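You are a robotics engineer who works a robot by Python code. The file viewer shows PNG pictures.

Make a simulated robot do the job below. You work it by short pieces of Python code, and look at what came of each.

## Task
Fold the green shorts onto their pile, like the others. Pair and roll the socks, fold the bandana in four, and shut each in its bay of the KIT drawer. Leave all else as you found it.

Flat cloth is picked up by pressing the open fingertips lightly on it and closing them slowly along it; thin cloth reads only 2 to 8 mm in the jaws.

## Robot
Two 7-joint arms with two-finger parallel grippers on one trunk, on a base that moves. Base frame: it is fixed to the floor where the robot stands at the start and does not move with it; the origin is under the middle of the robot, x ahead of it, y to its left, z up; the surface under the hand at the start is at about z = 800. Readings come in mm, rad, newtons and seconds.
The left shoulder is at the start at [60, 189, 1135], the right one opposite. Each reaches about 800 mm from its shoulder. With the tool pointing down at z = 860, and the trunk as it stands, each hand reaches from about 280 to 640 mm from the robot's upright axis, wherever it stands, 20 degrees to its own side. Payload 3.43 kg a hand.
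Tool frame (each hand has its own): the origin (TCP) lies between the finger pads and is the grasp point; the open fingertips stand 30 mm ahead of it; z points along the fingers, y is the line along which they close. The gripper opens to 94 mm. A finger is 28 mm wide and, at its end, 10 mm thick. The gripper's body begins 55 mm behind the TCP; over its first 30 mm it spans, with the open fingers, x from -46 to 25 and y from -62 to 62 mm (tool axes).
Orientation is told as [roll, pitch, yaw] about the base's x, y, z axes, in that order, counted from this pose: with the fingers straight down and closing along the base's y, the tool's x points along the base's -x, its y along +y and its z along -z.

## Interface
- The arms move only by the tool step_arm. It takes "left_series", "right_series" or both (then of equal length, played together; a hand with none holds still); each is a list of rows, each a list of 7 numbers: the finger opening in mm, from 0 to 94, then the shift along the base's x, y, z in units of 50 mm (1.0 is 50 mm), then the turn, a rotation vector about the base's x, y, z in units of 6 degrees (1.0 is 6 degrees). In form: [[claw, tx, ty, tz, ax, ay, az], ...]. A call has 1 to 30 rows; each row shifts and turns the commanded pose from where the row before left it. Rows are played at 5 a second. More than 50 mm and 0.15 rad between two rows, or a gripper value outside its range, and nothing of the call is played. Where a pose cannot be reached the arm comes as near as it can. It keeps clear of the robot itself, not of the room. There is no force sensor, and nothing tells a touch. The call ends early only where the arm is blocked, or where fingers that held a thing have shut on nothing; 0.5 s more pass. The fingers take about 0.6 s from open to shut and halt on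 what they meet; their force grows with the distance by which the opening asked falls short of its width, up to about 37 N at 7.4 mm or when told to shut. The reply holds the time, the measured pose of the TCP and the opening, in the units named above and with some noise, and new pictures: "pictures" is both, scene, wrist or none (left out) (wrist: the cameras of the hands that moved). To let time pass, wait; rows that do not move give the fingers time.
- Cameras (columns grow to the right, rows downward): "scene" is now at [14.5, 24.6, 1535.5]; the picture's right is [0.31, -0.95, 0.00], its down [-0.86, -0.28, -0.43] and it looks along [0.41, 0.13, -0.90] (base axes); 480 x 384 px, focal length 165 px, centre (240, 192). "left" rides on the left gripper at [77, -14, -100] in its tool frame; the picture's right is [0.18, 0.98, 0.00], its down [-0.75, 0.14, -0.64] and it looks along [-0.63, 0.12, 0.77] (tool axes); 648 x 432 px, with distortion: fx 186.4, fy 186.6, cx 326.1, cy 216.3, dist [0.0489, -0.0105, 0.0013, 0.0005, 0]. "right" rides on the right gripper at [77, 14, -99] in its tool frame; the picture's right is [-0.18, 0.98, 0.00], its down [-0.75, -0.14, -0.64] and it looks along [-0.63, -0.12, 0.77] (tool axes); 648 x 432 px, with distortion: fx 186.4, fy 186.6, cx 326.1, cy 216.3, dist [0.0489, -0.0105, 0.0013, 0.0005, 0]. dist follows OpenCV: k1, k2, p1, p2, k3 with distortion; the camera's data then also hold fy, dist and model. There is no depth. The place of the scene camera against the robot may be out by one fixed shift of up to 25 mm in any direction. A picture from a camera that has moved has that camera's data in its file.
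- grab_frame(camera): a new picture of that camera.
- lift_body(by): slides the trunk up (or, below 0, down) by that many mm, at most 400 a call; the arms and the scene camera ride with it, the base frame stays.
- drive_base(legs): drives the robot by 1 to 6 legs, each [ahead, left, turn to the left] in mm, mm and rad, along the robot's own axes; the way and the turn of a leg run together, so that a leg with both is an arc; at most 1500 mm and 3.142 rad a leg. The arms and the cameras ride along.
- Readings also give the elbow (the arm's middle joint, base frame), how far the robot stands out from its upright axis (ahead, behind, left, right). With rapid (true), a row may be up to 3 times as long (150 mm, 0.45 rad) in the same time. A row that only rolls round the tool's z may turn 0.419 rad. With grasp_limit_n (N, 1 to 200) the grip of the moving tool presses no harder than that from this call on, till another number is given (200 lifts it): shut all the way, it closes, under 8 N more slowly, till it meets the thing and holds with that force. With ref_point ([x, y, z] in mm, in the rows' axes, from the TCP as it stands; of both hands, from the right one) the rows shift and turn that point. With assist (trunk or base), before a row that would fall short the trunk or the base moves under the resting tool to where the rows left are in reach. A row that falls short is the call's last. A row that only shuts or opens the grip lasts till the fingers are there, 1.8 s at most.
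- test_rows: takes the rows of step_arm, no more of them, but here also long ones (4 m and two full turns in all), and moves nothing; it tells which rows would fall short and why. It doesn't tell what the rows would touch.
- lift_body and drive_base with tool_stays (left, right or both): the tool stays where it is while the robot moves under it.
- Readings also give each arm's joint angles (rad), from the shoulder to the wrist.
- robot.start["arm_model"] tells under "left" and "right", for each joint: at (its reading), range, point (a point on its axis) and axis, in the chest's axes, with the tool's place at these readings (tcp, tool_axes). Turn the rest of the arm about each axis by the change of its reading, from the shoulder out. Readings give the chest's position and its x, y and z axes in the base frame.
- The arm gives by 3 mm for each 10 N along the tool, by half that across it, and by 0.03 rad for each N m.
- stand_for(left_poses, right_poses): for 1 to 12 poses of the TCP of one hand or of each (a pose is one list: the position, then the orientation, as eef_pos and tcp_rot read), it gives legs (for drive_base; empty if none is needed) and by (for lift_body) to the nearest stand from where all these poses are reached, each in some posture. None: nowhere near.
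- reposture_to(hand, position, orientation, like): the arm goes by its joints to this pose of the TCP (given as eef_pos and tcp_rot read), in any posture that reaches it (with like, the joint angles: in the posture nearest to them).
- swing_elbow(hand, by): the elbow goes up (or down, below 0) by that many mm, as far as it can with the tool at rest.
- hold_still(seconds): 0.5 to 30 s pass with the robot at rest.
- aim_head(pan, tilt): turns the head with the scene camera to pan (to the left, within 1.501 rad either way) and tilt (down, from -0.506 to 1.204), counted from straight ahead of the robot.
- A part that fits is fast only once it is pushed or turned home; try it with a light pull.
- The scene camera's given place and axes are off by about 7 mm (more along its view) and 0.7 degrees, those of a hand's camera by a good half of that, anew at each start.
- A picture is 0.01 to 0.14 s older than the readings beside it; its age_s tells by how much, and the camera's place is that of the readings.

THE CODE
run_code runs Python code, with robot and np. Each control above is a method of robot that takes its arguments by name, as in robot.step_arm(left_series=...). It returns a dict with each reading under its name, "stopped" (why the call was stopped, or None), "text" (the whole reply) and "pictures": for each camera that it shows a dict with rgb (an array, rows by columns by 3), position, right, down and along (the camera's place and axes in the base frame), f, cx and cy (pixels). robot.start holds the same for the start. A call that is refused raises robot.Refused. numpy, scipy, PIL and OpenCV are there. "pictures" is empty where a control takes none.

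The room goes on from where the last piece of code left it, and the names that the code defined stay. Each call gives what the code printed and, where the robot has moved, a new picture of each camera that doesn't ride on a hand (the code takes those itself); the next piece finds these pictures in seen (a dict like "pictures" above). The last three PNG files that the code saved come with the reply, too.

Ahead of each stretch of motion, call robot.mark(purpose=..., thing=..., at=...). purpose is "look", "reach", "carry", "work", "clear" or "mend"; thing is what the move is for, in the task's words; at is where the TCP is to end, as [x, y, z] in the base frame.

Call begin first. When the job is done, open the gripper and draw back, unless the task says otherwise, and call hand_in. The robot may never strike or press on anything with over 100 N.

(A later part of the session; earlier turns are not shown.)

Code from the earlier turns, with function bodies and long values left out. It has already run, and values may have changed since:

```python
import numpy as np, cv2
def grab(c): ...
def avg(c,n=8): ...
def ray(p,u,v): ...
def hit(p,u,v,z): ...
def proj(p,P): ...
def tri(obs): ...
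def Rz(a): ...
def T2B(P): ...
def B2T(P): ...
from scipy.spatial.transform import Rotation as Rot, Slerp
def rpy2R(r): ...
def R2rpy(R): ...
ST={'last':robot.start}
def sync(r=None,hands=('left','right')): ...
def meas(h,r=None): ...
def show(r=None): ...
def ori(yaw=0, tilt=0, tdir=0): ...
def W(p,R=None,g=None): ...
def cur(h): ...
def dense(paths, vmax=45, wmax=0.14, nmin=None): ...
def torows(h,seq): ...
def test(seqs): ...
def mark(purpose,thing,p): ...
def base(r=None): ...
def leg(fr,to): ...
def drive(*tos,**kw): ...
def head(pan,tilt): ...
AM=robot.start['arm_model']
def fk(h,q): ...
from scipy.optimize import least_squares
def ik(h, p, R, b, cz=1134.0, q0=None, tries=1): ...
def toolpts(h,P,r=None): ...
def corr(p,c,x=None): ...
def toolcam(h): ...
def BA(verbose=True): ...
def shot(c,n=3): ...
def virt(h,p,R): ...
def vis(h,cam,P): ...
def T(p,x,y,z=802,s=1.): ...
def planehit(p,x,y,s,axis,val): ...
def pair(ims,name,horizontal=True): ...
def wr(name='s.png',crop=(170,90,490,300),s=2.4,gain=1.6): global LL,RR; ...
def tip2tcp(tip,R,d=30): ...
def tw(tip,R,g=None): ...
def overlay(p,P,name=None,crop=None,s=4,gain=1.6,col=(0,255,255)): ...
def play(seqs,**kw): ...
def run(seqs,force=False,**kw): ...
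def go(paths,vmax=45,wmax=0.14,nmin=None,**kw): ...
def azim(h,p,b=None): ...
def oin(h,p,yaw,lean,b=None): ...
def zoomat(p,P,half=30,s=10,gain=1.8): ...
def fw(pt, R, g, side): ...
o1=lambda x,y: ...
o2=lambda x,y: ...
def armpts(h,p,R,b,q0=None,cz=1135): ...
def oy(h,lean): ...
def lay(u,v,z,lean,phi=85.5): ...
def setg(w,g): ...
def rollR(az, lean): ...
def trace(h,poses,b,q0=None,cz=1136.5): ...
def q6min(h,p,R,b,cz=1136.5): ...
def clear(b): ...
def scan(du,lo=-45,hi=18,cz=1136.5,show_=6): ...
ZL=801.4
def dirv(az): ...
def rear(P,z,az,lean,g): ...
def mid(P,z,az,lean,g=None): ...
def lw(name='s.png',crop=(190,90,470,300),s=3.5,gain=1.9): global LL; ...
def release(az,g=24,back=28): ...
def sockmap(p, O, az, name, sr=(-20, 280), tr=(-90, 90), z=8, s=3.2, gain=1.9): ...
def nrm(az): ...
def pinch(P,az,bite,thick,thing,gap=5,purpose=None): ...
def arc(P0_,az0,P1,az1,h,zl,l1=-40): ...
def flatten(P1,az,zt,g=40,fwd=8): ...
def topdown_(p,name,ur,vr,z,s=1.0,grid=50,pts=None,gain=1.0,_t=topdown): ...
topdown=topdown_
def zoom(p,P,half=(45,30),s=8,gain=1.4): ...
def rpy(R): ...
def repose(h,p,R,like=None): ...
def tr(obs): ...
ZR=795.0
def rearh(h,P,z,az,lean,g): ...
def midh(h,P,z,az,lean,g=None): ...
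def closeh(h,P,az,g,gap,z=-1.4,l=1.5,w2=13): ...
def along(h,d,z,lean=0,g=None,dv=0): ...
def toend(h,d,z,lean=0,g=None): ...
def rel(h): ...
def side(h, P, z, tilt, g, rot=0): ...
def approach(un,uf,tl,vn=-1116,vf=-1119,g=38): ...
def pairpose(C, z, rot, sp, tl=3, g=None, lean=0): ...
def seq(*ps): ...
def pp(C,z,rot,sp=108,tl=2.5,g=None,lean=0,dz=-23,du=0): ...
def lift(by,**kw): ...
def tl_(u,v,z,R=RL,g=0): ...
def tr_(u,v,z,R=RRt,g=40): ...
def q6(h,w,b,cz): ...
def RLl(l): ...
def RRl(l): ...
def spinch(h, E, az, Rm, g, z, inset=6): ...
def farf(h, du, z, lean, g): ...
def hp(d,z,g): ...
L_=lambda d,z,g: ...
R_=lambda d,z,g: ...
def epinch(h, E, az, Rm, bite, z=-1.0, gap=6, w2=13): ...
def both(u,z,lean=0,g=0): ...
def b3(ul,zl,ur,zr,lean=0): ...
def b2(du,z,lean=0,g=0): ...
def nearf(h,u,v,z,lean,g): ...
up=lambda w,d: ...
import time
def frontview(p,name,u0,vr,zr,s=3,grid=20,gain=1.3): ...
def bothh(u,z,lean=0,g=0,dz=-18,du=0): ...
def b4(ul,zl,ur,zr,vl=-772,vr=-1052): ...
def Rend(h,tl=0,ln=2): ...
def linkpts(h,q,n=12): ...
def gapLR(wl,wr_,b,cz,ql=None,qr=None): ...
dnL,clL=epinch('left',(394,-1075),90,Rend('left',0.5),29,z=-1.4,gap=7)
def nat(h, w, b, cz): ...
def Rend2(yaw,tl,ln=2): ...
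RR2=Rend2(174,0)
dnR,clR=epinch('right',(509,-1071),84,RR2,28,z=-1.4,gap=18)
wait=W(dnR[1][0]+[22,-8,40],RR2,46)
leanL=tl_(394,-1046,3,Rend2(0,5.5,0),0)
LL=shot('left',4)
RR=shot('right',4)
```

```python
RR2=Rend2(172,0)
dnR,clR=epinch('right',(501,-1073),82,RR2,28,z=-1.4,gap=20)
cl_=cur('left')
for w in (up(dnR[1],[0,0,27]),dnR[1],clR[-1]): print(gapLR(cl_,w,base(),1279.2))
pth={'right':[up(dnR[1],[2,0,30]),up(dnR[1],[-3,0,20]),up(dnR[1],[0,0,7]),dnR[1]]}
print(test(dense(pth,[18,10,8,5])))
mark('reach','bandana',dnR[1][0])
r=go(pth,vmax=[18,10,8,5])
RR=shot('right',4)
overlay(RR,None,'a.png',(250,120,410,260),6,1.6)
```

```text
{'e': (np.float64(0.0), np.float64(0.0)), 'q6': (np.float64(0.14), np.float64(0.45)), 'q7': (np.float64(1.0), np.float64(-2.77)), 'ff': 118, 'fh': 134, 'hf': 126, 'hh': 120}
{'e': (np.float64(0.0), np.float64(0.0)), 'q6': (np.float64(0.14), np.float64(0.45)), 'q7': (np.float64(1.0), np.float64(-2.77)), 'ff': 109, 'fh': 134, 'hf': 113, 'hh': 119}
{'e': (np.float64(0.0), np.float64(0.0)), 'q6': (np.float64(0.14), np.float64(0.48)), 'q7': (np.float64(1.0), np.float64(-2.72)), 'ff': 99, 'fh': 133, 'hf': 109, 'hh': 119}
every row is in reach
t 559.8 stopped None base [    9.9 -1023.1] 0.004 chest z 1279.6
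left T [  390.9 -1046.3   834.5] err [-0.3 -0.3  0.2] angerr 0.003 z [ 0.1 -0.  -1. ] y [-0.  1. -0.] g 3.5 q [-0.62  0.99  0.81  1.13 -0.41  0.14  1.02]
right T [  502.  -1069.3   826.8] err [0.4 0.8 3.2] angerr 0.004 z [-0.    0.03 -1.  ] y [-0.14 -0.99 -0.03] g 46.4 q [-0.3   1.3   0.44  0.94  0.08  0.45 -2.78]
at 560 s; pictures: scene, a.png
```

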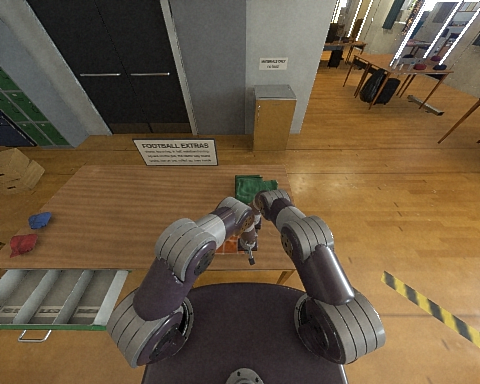

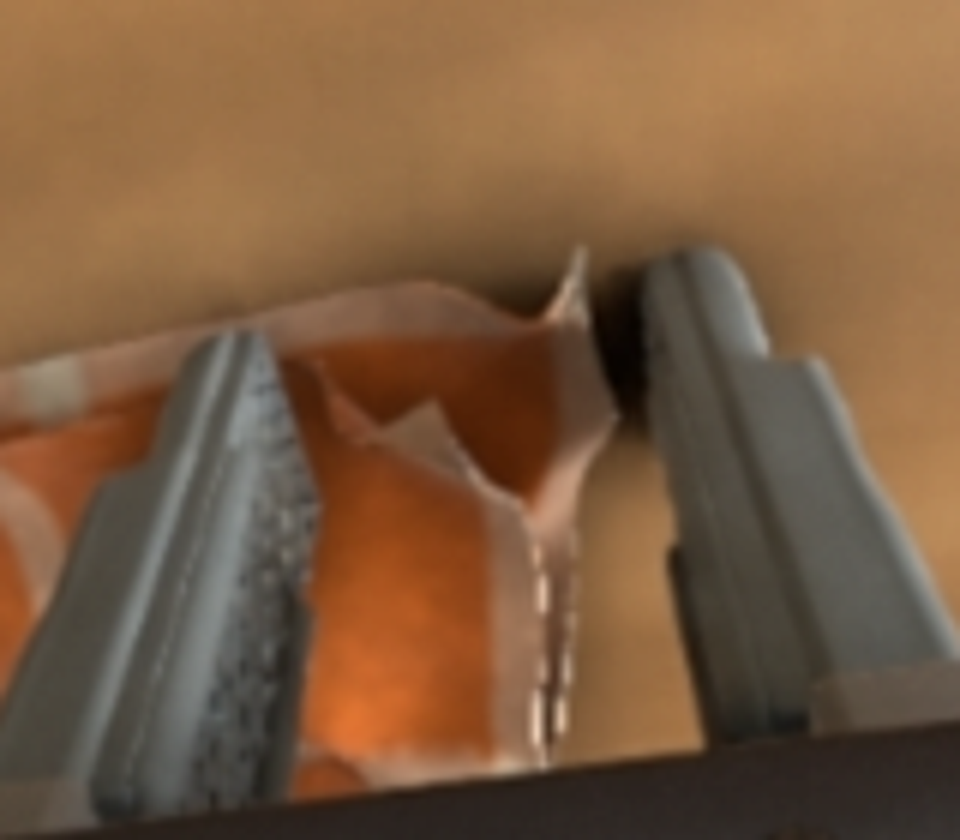

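```python
r=go({'right':clR},nmin=[5,1,1])
mark('work','bandana',[394,-1040,ZL+90])
pth={'left':[tl_(396,-1040,60,ori(-6,4.5,-6),0)],'right':[tr_(507,-1048,60,ori(171,1,171),0)]}
print(gapLR(pth['left'][0],pth['right'][0],base(),1279.3))
r=go(pth,vmax=20)
LL=shot('left',4);RR=shot('right',4)
pair([overlay(LL,None,None,(230,90,470,270),3.7,1.6),overlay(RR,None,None,(180,90,420,270),3.7,1.6)],'a.png')
```

```text
t 561.5 stopped None base [    9.9 -1023.1] 0.004 chest z 1279.5
left T [  391.7 -1046.4   834.2] err [ 0.6 -0.4 -0.1] angerr 0.001 z [ 0.1  0.  -1. ] y [-0.  1. -0.] g 3.8 q [-0.62  0.99  0.81  1.13 -0.41  0.14  1.02]
right T [  505.5 -1050.8   827. ] err [1.2 0.1 1.9] angerr 0.006 z [ 0.    0.04 -1.  ] y [-0.13 -0.99 -0.04] g 3.0 q [-0.34  1.33  0.42  0.91  0.07  0.47 -2.74]
{'e': (np.float64(0.0), np.float64(0.0)), 'q6': (np.float64(0.16), np.float64(0.55)), 'q7': (np.float64(0.69), np.float64(-2.64)), 'ff': 98, 'fh': 134, 'hf': 108, 'hh': 120}
t 563.0 stopped None base [    9.9 -1023.1] 0.004 chest z 1279.5
left T [  393.8 -1039.7   891.5] err [0.1 0.1 0.2] angerr 0.006 z [ 0.08 -0.01 -1.  ] y [ 0.1   0.99 -0.  ] g 3.5 q [-0.59  0.86  0.68  1.4  -0.26  0.14  0.74]
right T [  508.2 -1047.3   885.3] err [0.7 0.8 0.3] angerr 0.003 z [-0.02 -0.   -1.  ] y [-0.16 -0.99  0.  ] g 3.0 q [-0.35  1.15  0.43  1.03  0.01  0.55 -2.64]
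at 563 s; pictures: scene, a.png
```

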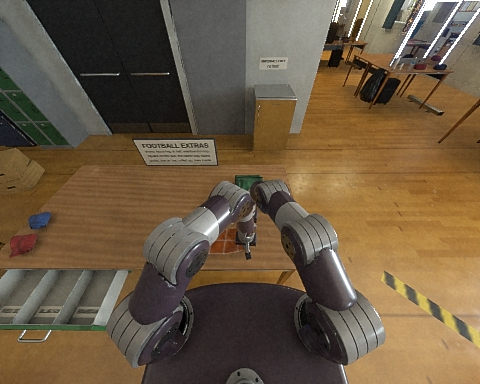

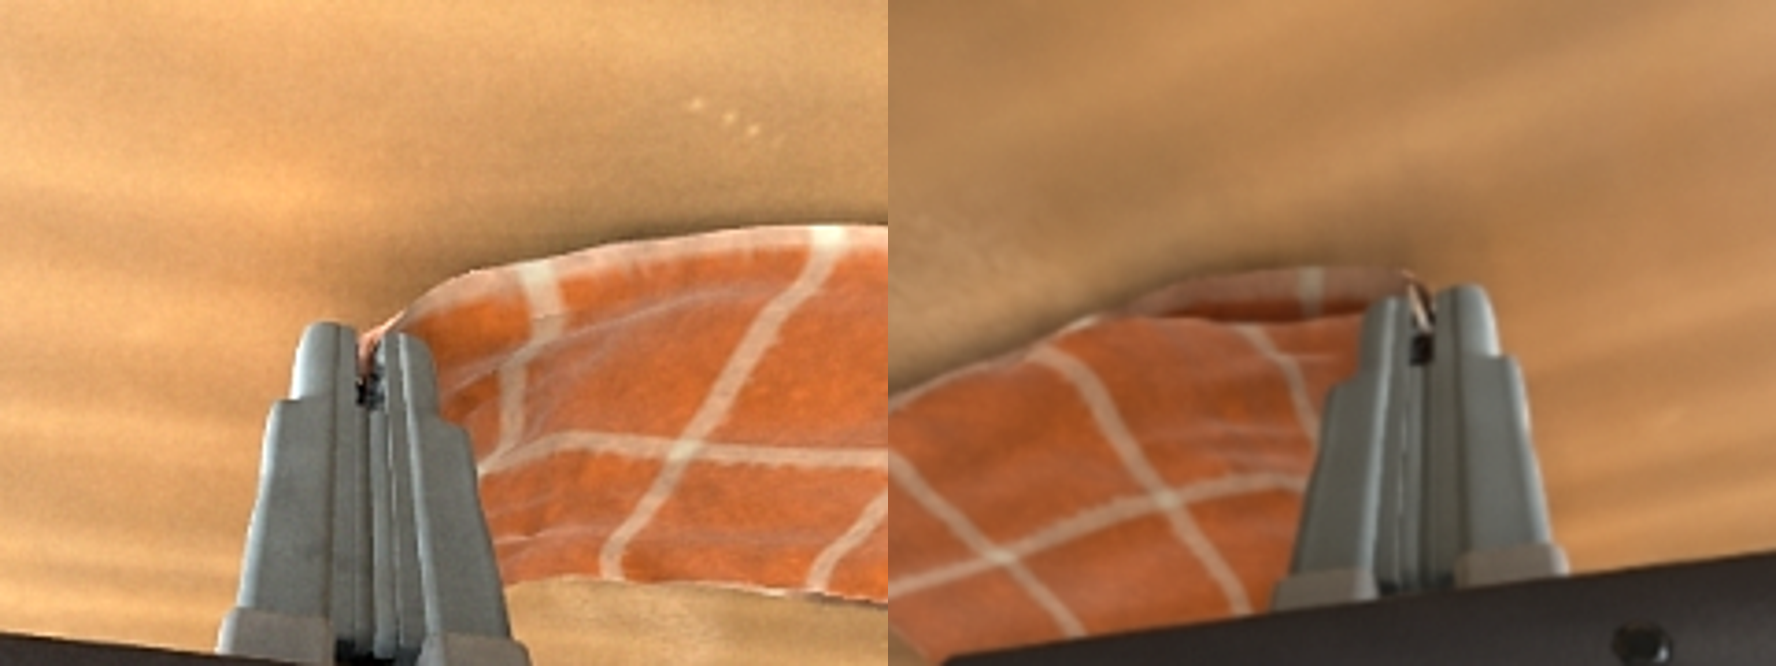

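```python
def pq(C,zrel,rot,lean=0,sp=113,tl=3,g=0): return pairpose(C,ZL+zrel,rot,sp,tl,g,lean)
ps=[pq((462,-1030),135,-24,0),pq((486,-1020),215,-48,-3),pq((515,-1020),282,-72,-7),pq((538,-1023),320,-90,-11)]
ql=qr=None
for p_ in ps: print(gapLR(p_['left'],p_['right'],base(),1279.5))
sq=dense(seq(*ps),[26,28,26,18],.12,None);print(len(sq['left']),test(sq))
```

```text
{'e': (np.float64(0.0), np.float64(0.0)), 'q6': (np.float64(0.25), np.float64(0.67)), 'q7': (np.float64(0.05), np.float64(-2.44)), 'ff': 116, 'fh': 138, 'hf': 116, 'hh': 122}
{'e': (np.float64(0.0), np.float64(0.0)), 'q6': (np.float64(0.4), np.float64(0.69)), 'q7': (np.float64(-0.5), np.float64(-2.04)), 'ff': 130, 'fh': 138, 'hf': 130, 'hh': 122}
{'e': (np.float64(0.0), np.float64(0.0)), 'q6': (np.float64(0.57), np.float64(0.69)), 'q7': (np.float64(-0.98), np.float64(-1.63)), 'ff': 138, 'fh': 138, 'hf': 137, 'hh': 122}
{'e': (np.float64(0.0), np.float64(0.0)), 'q6': (np.float64(0.67), np.float64(0.65)), 'q7': (np.float64(-1.3), np.float64(-1.3)), 'ff': 138, 'fh': 138, 'hf': 137, 'hh': 122}
16 every row is in reach
at 563 s; pictures: scene
```

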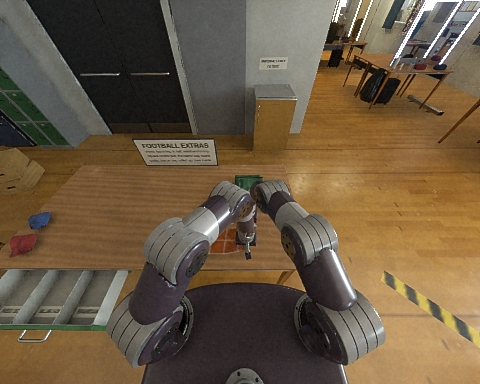

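```python
mark('carry','bandana',ps[-1]['left'][0])
r=run(sq)
time.sleep(1.5)
S=shot('scene',6);overlay(S,None,'c.png',(190,155,300,255),9,1.3)
frontview(S,'b.png',538,(-1130,-910),(780,1170),2.4)
wr('a.png',(220,70,450,290),3.4,1.5)
```

```text
t 566.7 stopped None base [    9.9 -1023.1] 0.004 chest z 1279.5
left T [ 532.2 -964.3 1150.5] err [-0.1  0.7 -0.3] angerr 0.005 z [ 0.19 -0.05 -0.98] y [0.98 0.   0.19] g 3.5 q [-0.28  0.51  0.29  1.49 -0.    0.65 -1.29]
right T [  533.6 -1080.8  1144.3] err [ 1.3  0.3 -0.1] angerr 0.004 z [ 0.19  0.05 -0.98] y [-0.98 -0.   -0.19] g 3.0 q [-0.27  0.46  0.4   1.43  0.    0.65 -1.31]
at 569 s; pictures: scene, c.png, b.png, a.png
```

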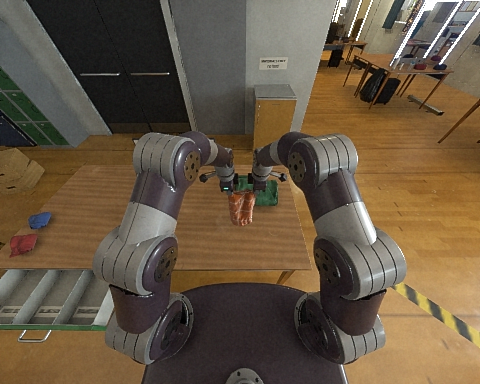

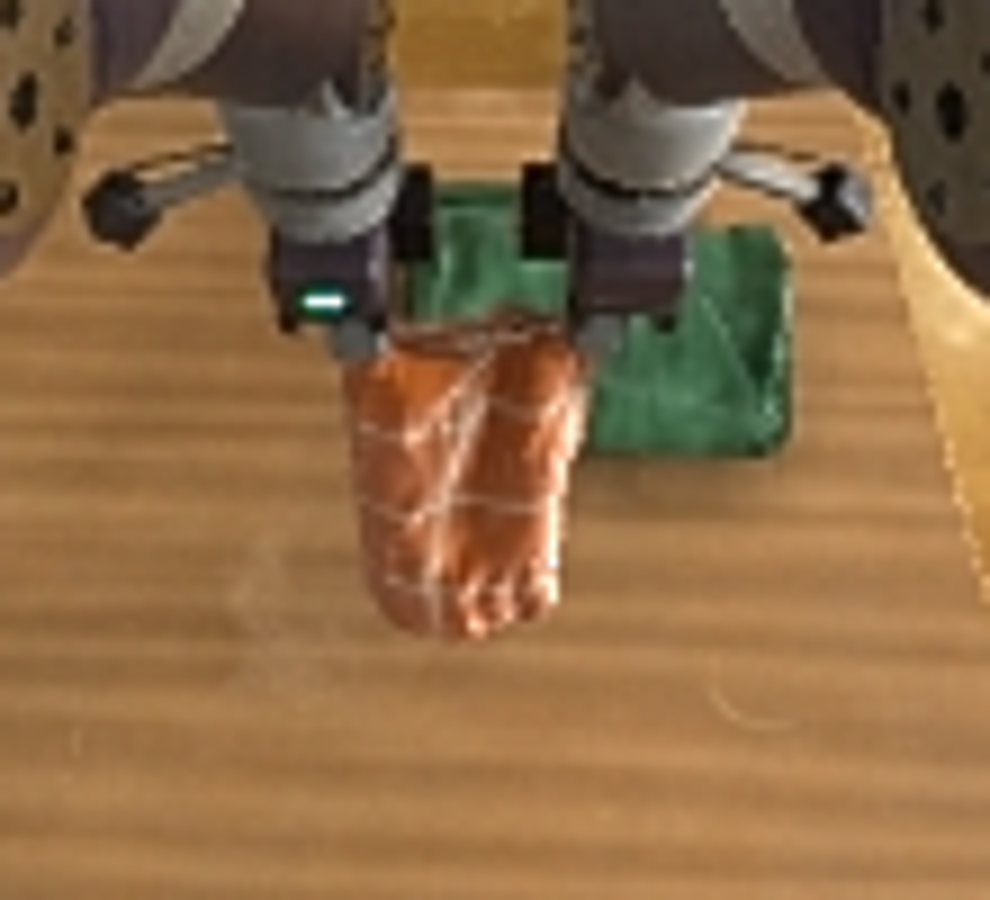

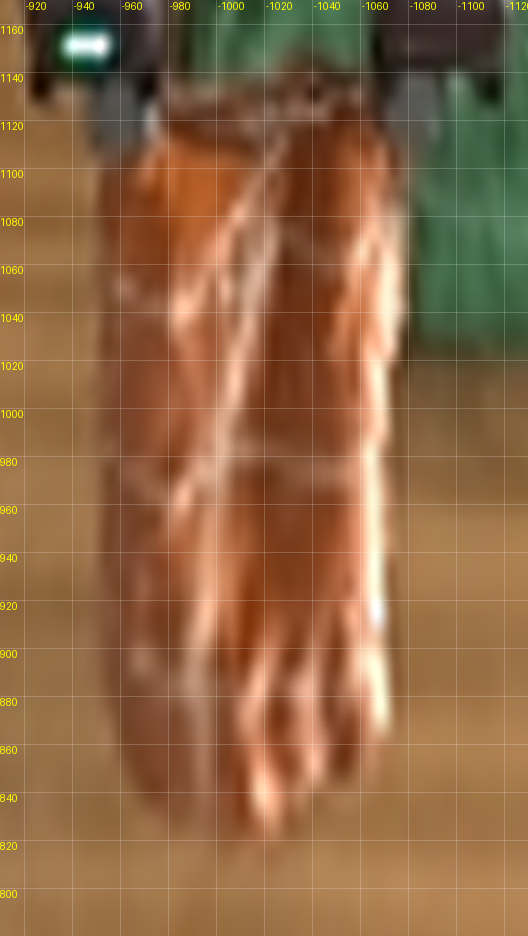

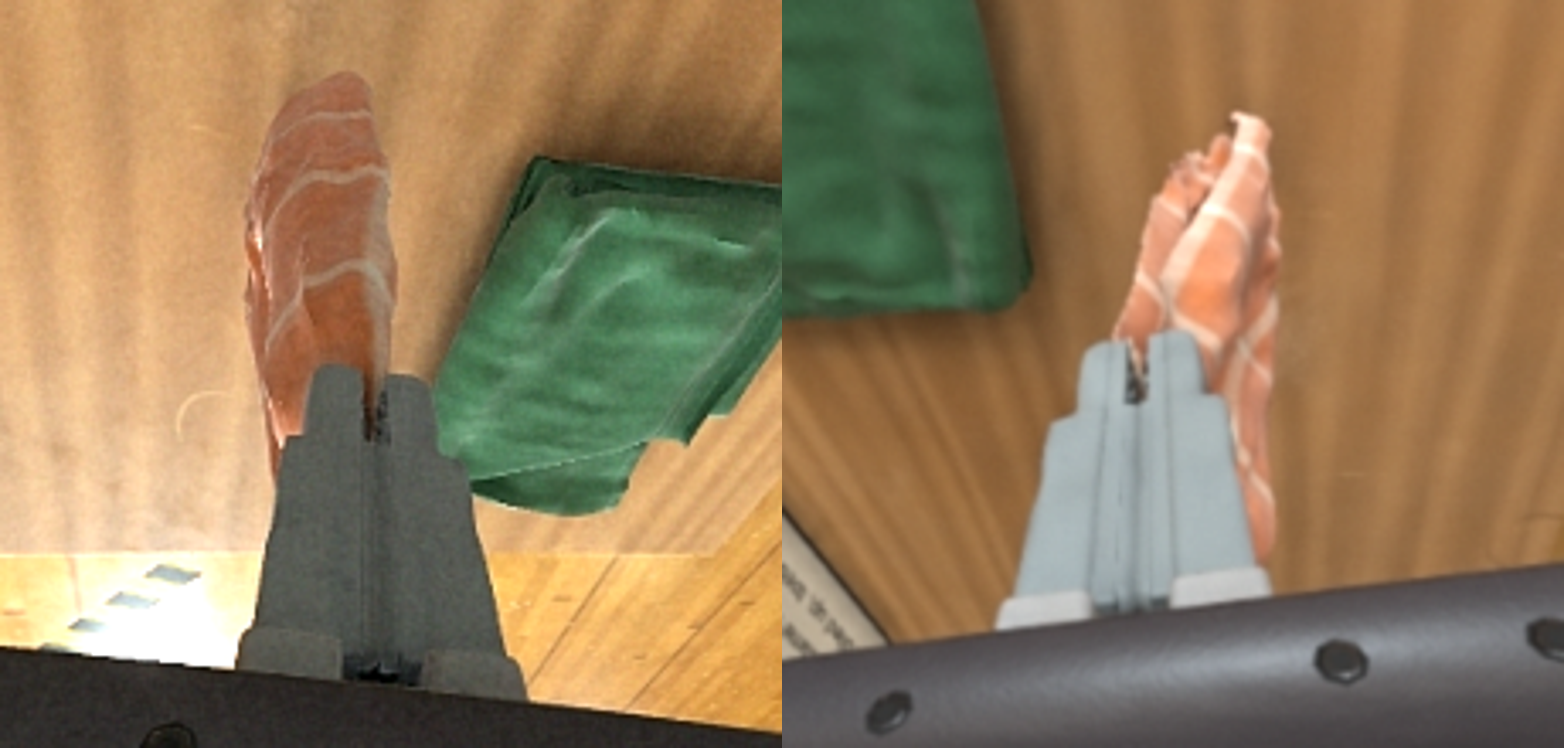

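```python
mark('carry','bandana',[255,-193,1150])
r=drive((-272,-252,0))
time.sleep(1.5)
S=shot('scene',6);overlay(S,None,'c.png',(130,150,320,290),5.5,1.3)
b=base();frontview(S,'b.png',b[0]+528,(-370,-130),(760,1170),2.4)
wr('a.png',(200,30,450,290),3.1,1.5)
```

```text
t 573.1 stopped None base [-266.1 -237.1] -0.007 chest z 1279.4
left T [ 258.7 -183.5 1150.3] err [0. 0. 0.] angerr 0.0 z [ 0.19 -0.05 -0.98] y [0.98 0.   0.19] g 3.5 q [-0.28  0.51  0.29  1.49 -0.    0.65 -1.29]
right T [ 259.3 -299.6 1143.9] err [0. 0. 0.] angerr 0.0 z [ 0.19  0.05 -0.98] y [-0.98 -0.   -0.19] g 3.0 q [-0.27  0.46  0.4   1.43  0.    0.65 -1.31]
at 575 s; pictures: scene, c.png, b.png, a.png
```

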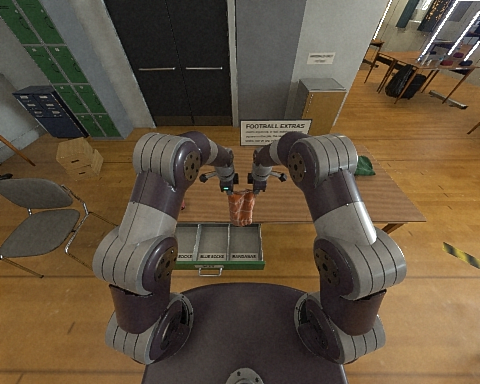

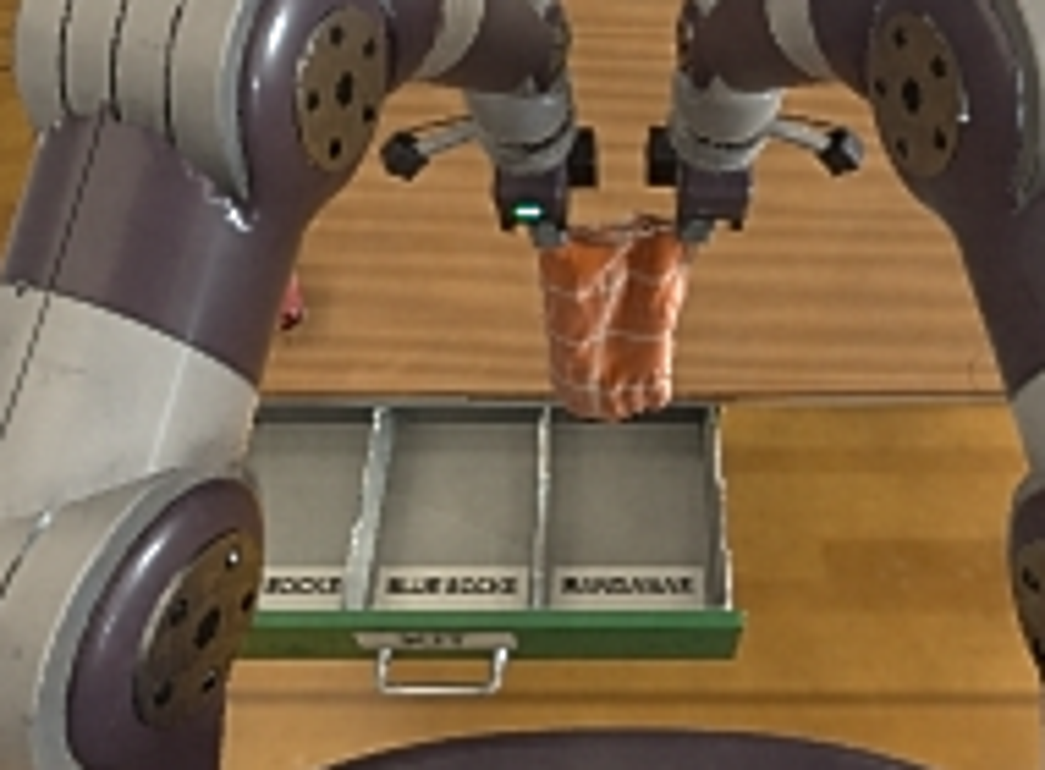

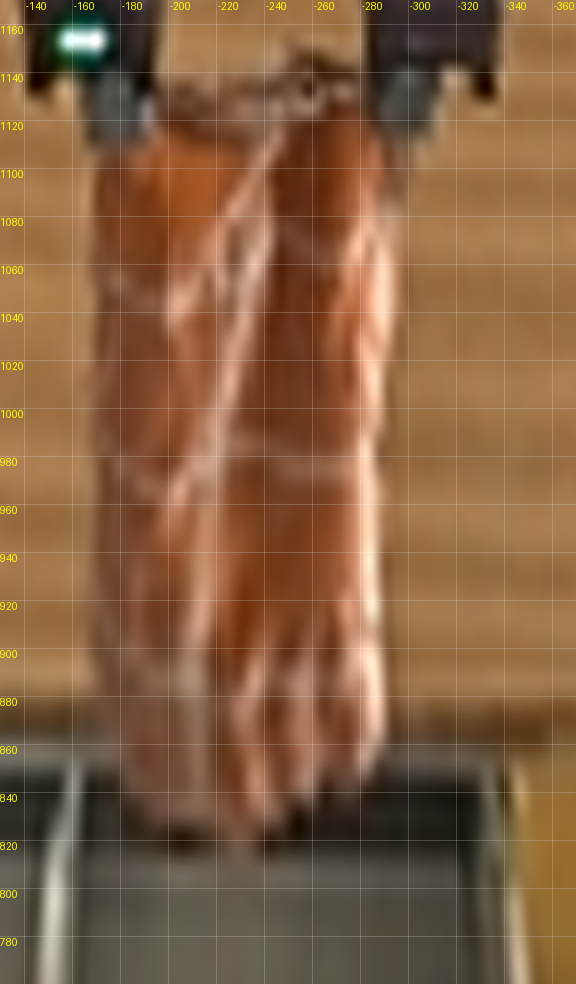

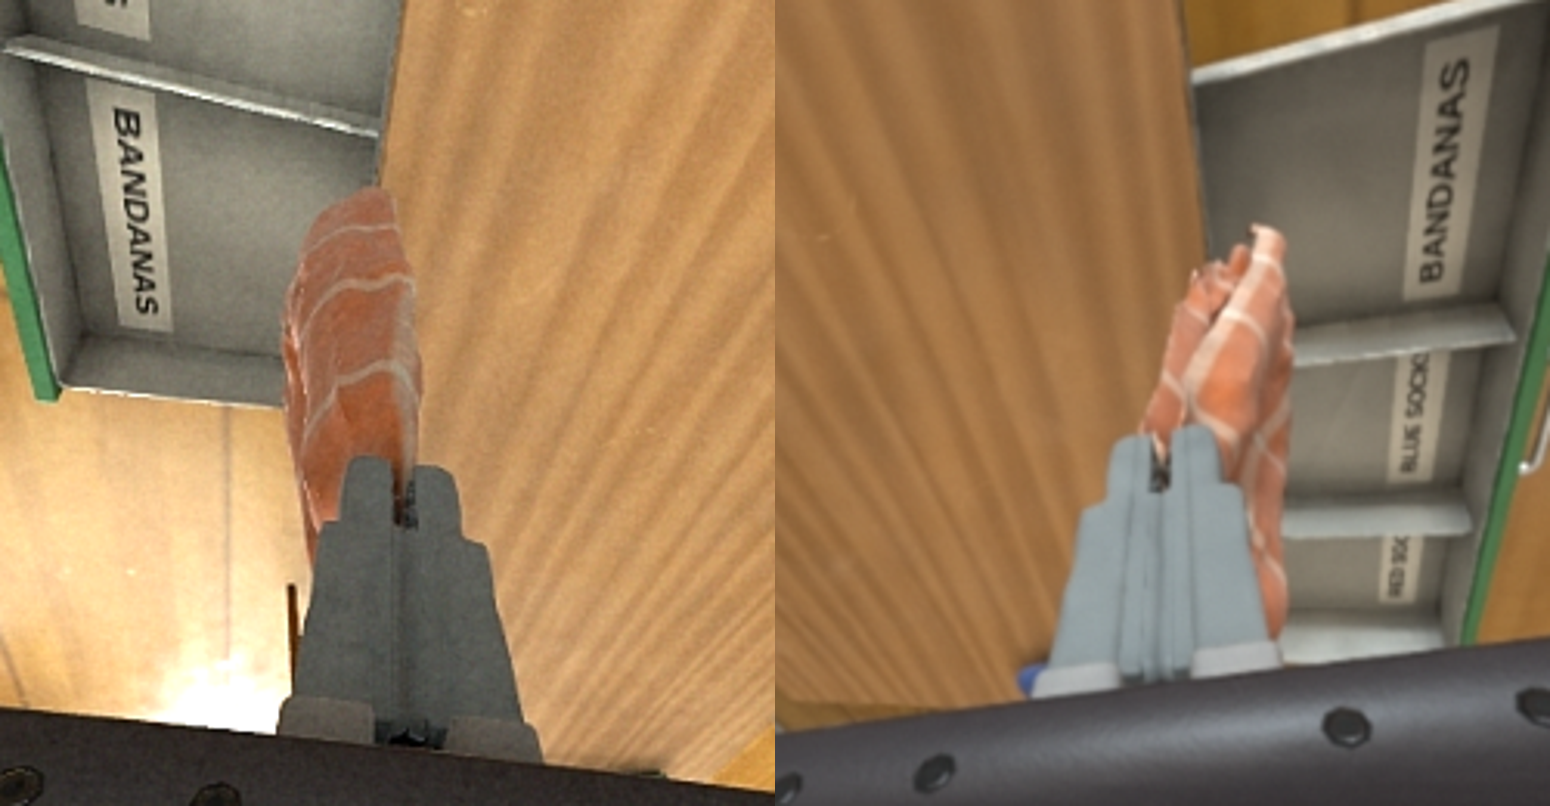

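```python
LL=shot('left',4);RR=shot('right',4)
pair([topdown(LL,None,(30,360),(-400,-100),660,2.4,20,gain=1.5),topdown(RR,None,(30,360),(-400,-100),654,2.4,20,gain=1.5)],'a.png')
pair([topdown(LL,None,(30,360),(-400,-100),752,2.4,20,gain=1.5),topdown(RR,None,(30,360),(-400,-100),746,2.4,20,gain=1.5)],'b.png')
pair([topdown(LL,None,(230,360),(-400,-100),801,2.4,20,gain=1.5),topdown(RR,None,(230,360),(-400,-100),795,2.4,20,gain=1.5)],'c.png')
```

```text
at 575 s; pictures: a.png, b.png, c.png
```

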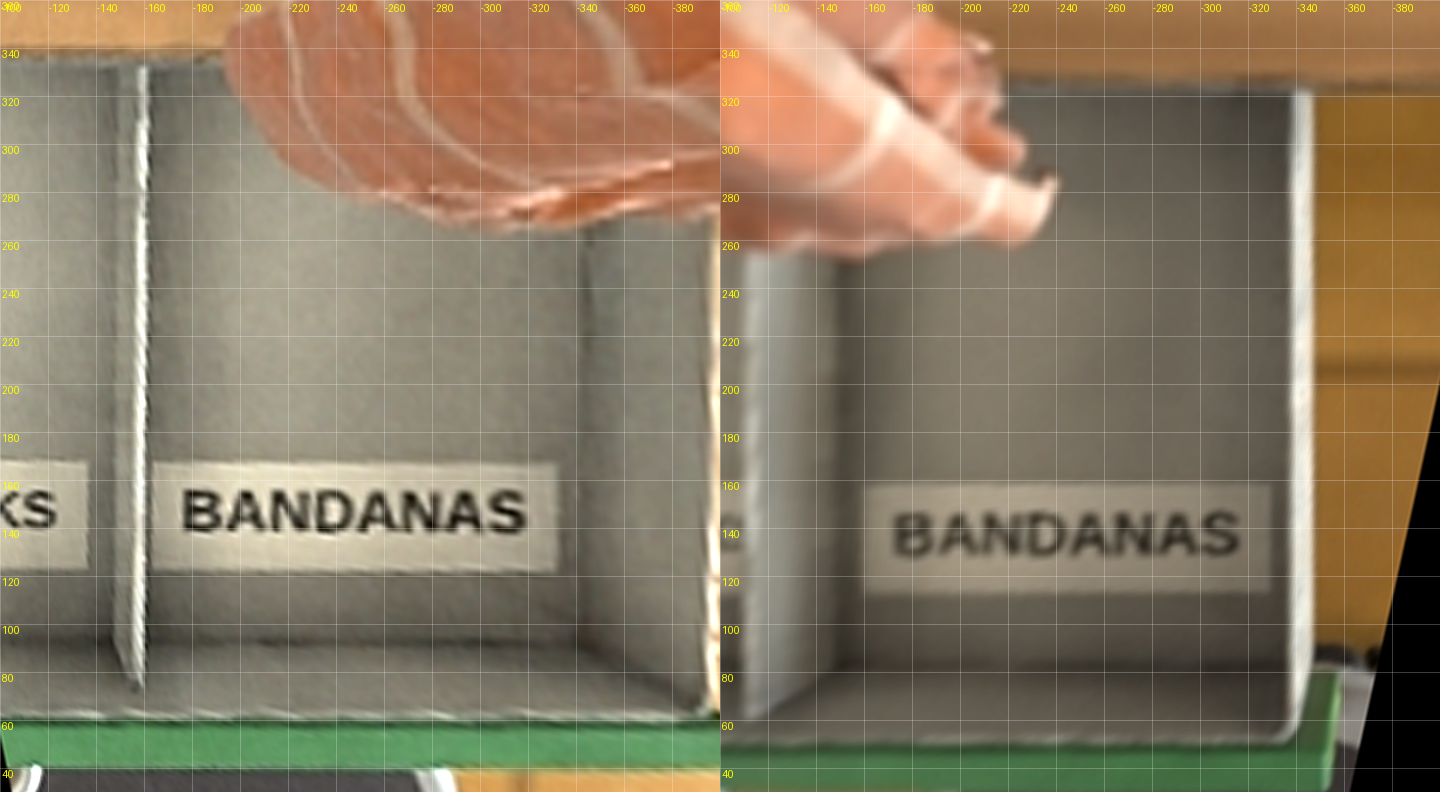

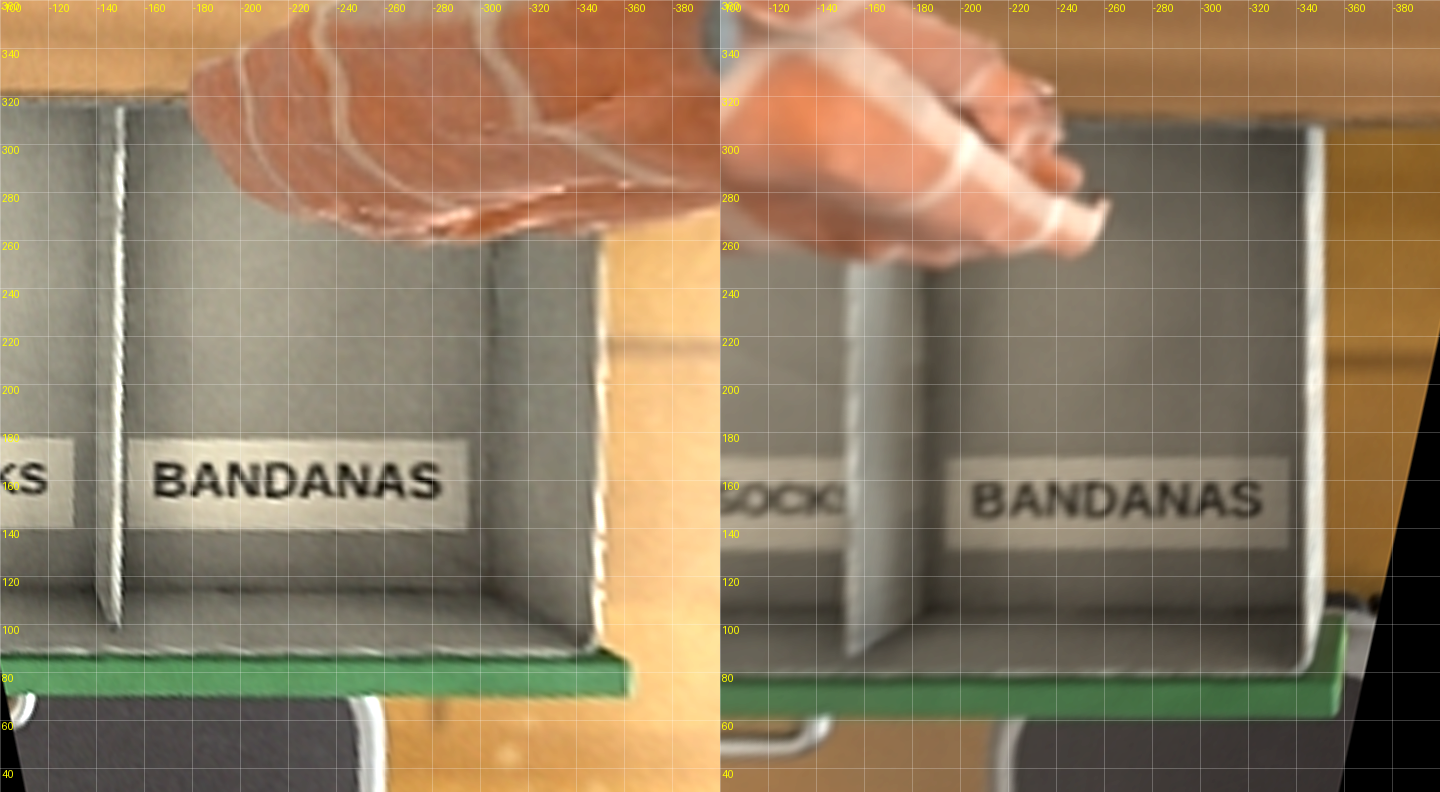

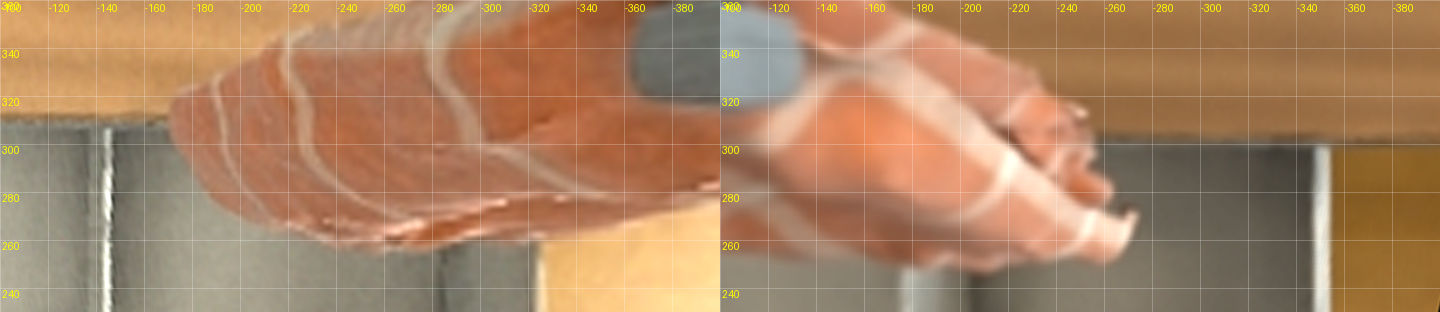

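```python
p1=pq((240,-246),320,-90,-9,131,0)
print(gapLR(p1['left'],p1['right'],base(),1279.4))
r=go(seq(p1),vmax=8)
r=lift(-140)
time.sleep(1)
S=shot('scene',6);overlay(S,None,'c.png',(180,160,300,290),7,1.3)
frontview(S,'b.png',240,(-370,-130),(640,1020),2.4)
wr('a.png',(200,30,450,290),3.1,1.5)
```

```text
{'e': (np.float64(0.0), np.float64(0.0)), 'q6': (np.float64(0.68), np.float64(0.68)), 'q7': (np.float64(-1.21), np.float64(-1.25)), 'ff': 131, 'fh': 131, 'hf': 131, 'hh': 131}
t 576.0 stopped None base [-266.2 -237.1] -0.007 chest z 1279.4
left T [ 234.6 -180.8 1151.7] err [-0.7 -0.3  0.7] angerr 0.006 z [ 0.16 -0.   -0.99] y [0.99 0.   0.16] g 3.5 q [-0.31  0.45  0.31  1.56 -0.08  0.67 -1.2 ]
right T [ 234.7 -308.6 1145.6] err [-0.6  2.9  1. ] angerr 0.004 z [ 0.16  0.   -0.99] y [-0.99  0.   -0.16] g 3.0 q [-0.28  0.4   0.42  1.5  -0.06  0.67 -1.24]
t 578.4 stopped None base [-266.2 -237.1] -0.007 chest z 1139.4
left T [ 234.1 -181.  1012.2] err [0. 0. 0.] angerr 0.0 z [ 0.16 -0.   -0.99] y [0.99 0.   0.16] g 3.5 q [-0.31  0.45  0.3   1.56 -0.08  0.67 -1.2 ]
right T [ 233.8 -308.8 1006.3] err [0. 0. 0.] angerr 0.0 z [ 0.15  0.   -0.99] y [-0.99  0.   -0.15] g 3.0 q [-0.28  0.4   0.43  1.49 -0.06  0.67 -1.24]
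at 579 s; pictures: scene, c.png, b.png, a.png
```

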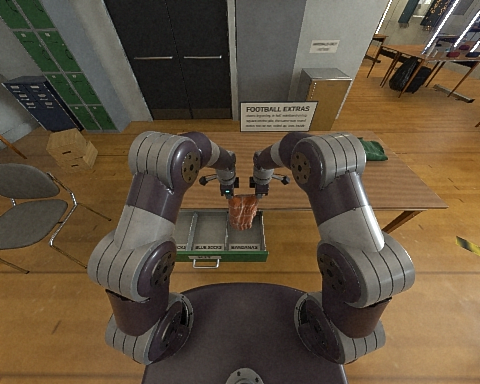

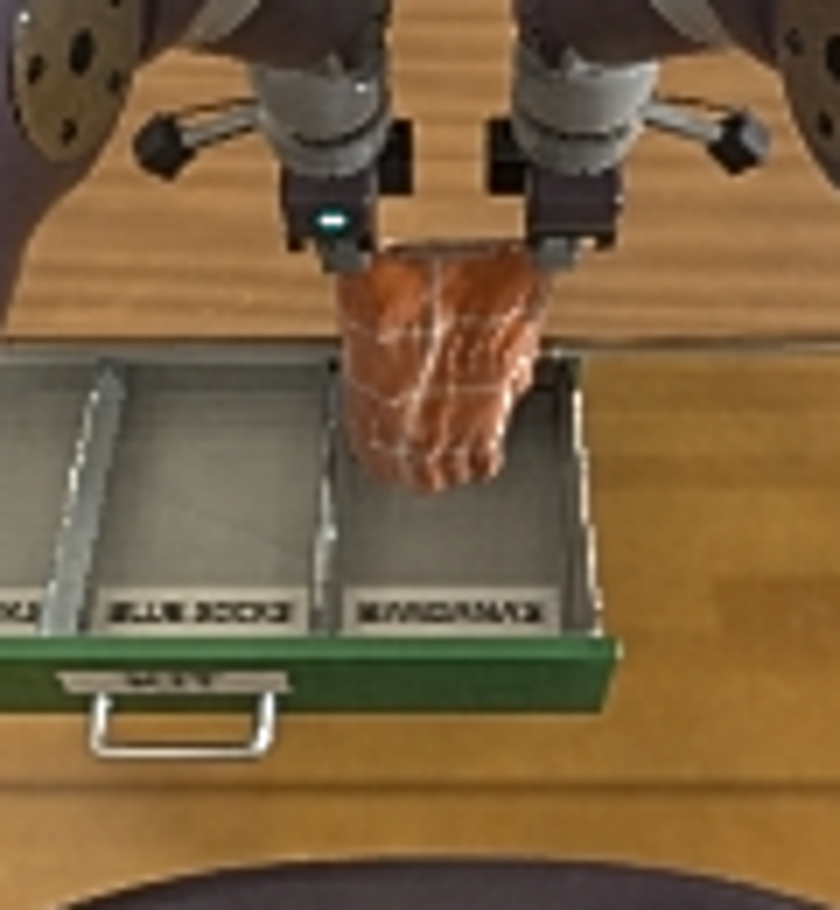

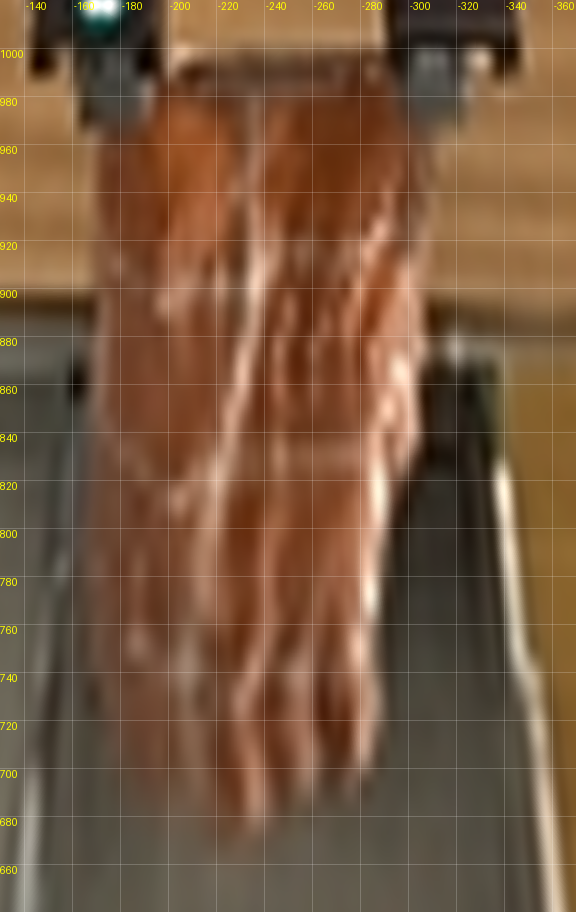

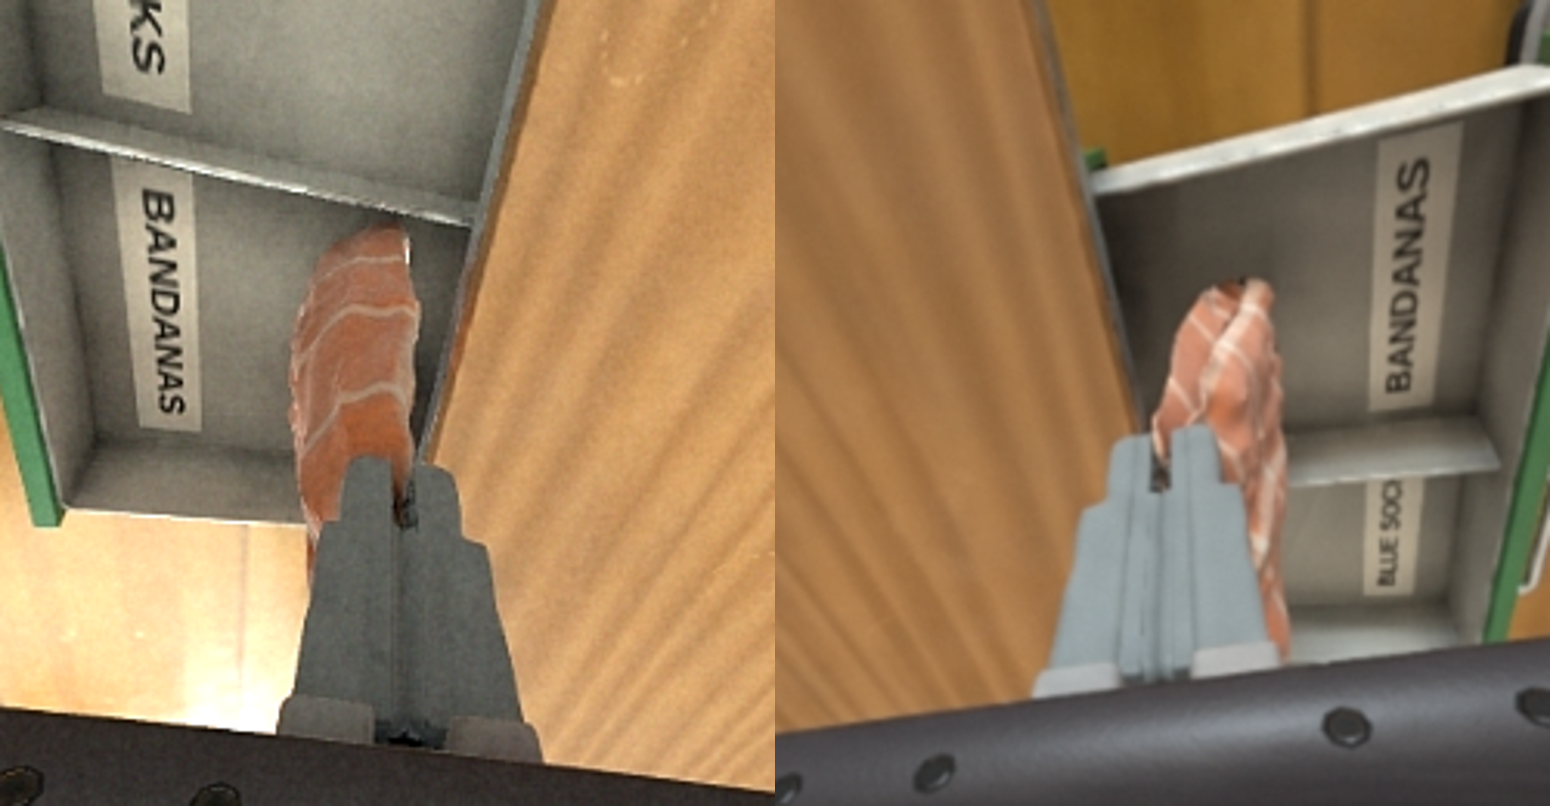

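```python
FL=660.0
def pb(u,h,lean=0,v=-252,sp=123,tl=0,g=0): return pq((u,v),h+FL-ZL,-90,-lean,sp,tl,g)
ps=[pb(262,321,11,-254),pb(274,316,12,-257),pb(270,304,11,-257),pb(248,282,9,-257),pb(216,255,6,-256),pb(158,199,2,-255),pb(118,157,0,-254)]
print([gapLR(p_['left'],p_['right'],base(),1139.4)['q6'] for p_ in ps])
sq=dense(seq(*ps),[14,10,9,12,14,18,16],.12,None);print(len(sq['left']),test(sq))
mark('work','bandana',ps[-1]['left'][0])
r=run(sq)
LL=shot('left',4);RR=shot('right',4)
pair([overlay(LL,None,None,(260,70,480,260),3.8,1.6),overlay(RR,None,None,(170,70,390,260),3.8,1.6)],'a.png')
pair([topdown(LL,None,(70,320),(-360,-130),FL+3,3.4,20,gain=1.5),topdown(RR,None,(70,320),(-360,-130),FL-3,3.4,20,gain=1.5)],'c.png')
S=shot('scene',4);overlay(S,None,'b.png',(195,190,295,280),9,1.3)
```

```text
[(np.float64(0.68), np.float64(0.67)), (np.float64(0.67), np.float64(0.65)), (np.float64(0.66), np.float64(0.64)), (np.float64(0.61), np.float64(0.6)), (np.float64(0.56), np.float64(0.54)), (np.float64(0.4), np.float64(0.39)), (np.float64(0.27), np.float64(0.27))]
21 every row is in reach
t 583.2 stopped None base [-266.2 -237.1] -0.007 chest z 1139.4
left T [ 118.2 -191.1  845.5] err [ 0.2  1.4 -1.5] angerr 0.004 z [-0. -0. -1.] y [ 1. -0. -0.] g 3.5 q [-0.41  0.59  0.57  1.72  0.    0.26 -1.16]
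right T [ 119.6 -316.8  840. ] err [ 1.6 -1.3 -0.6] angerr 0.007 z [ 0.  0. -1.] y [-1.   -0.01 -0.  ] g 3.0 q [-0.33  0.52  0.7   1.66 -0.01  0.25 -1.25]
at 584 s; pictures: scene, a.png, c.png, b.png
```

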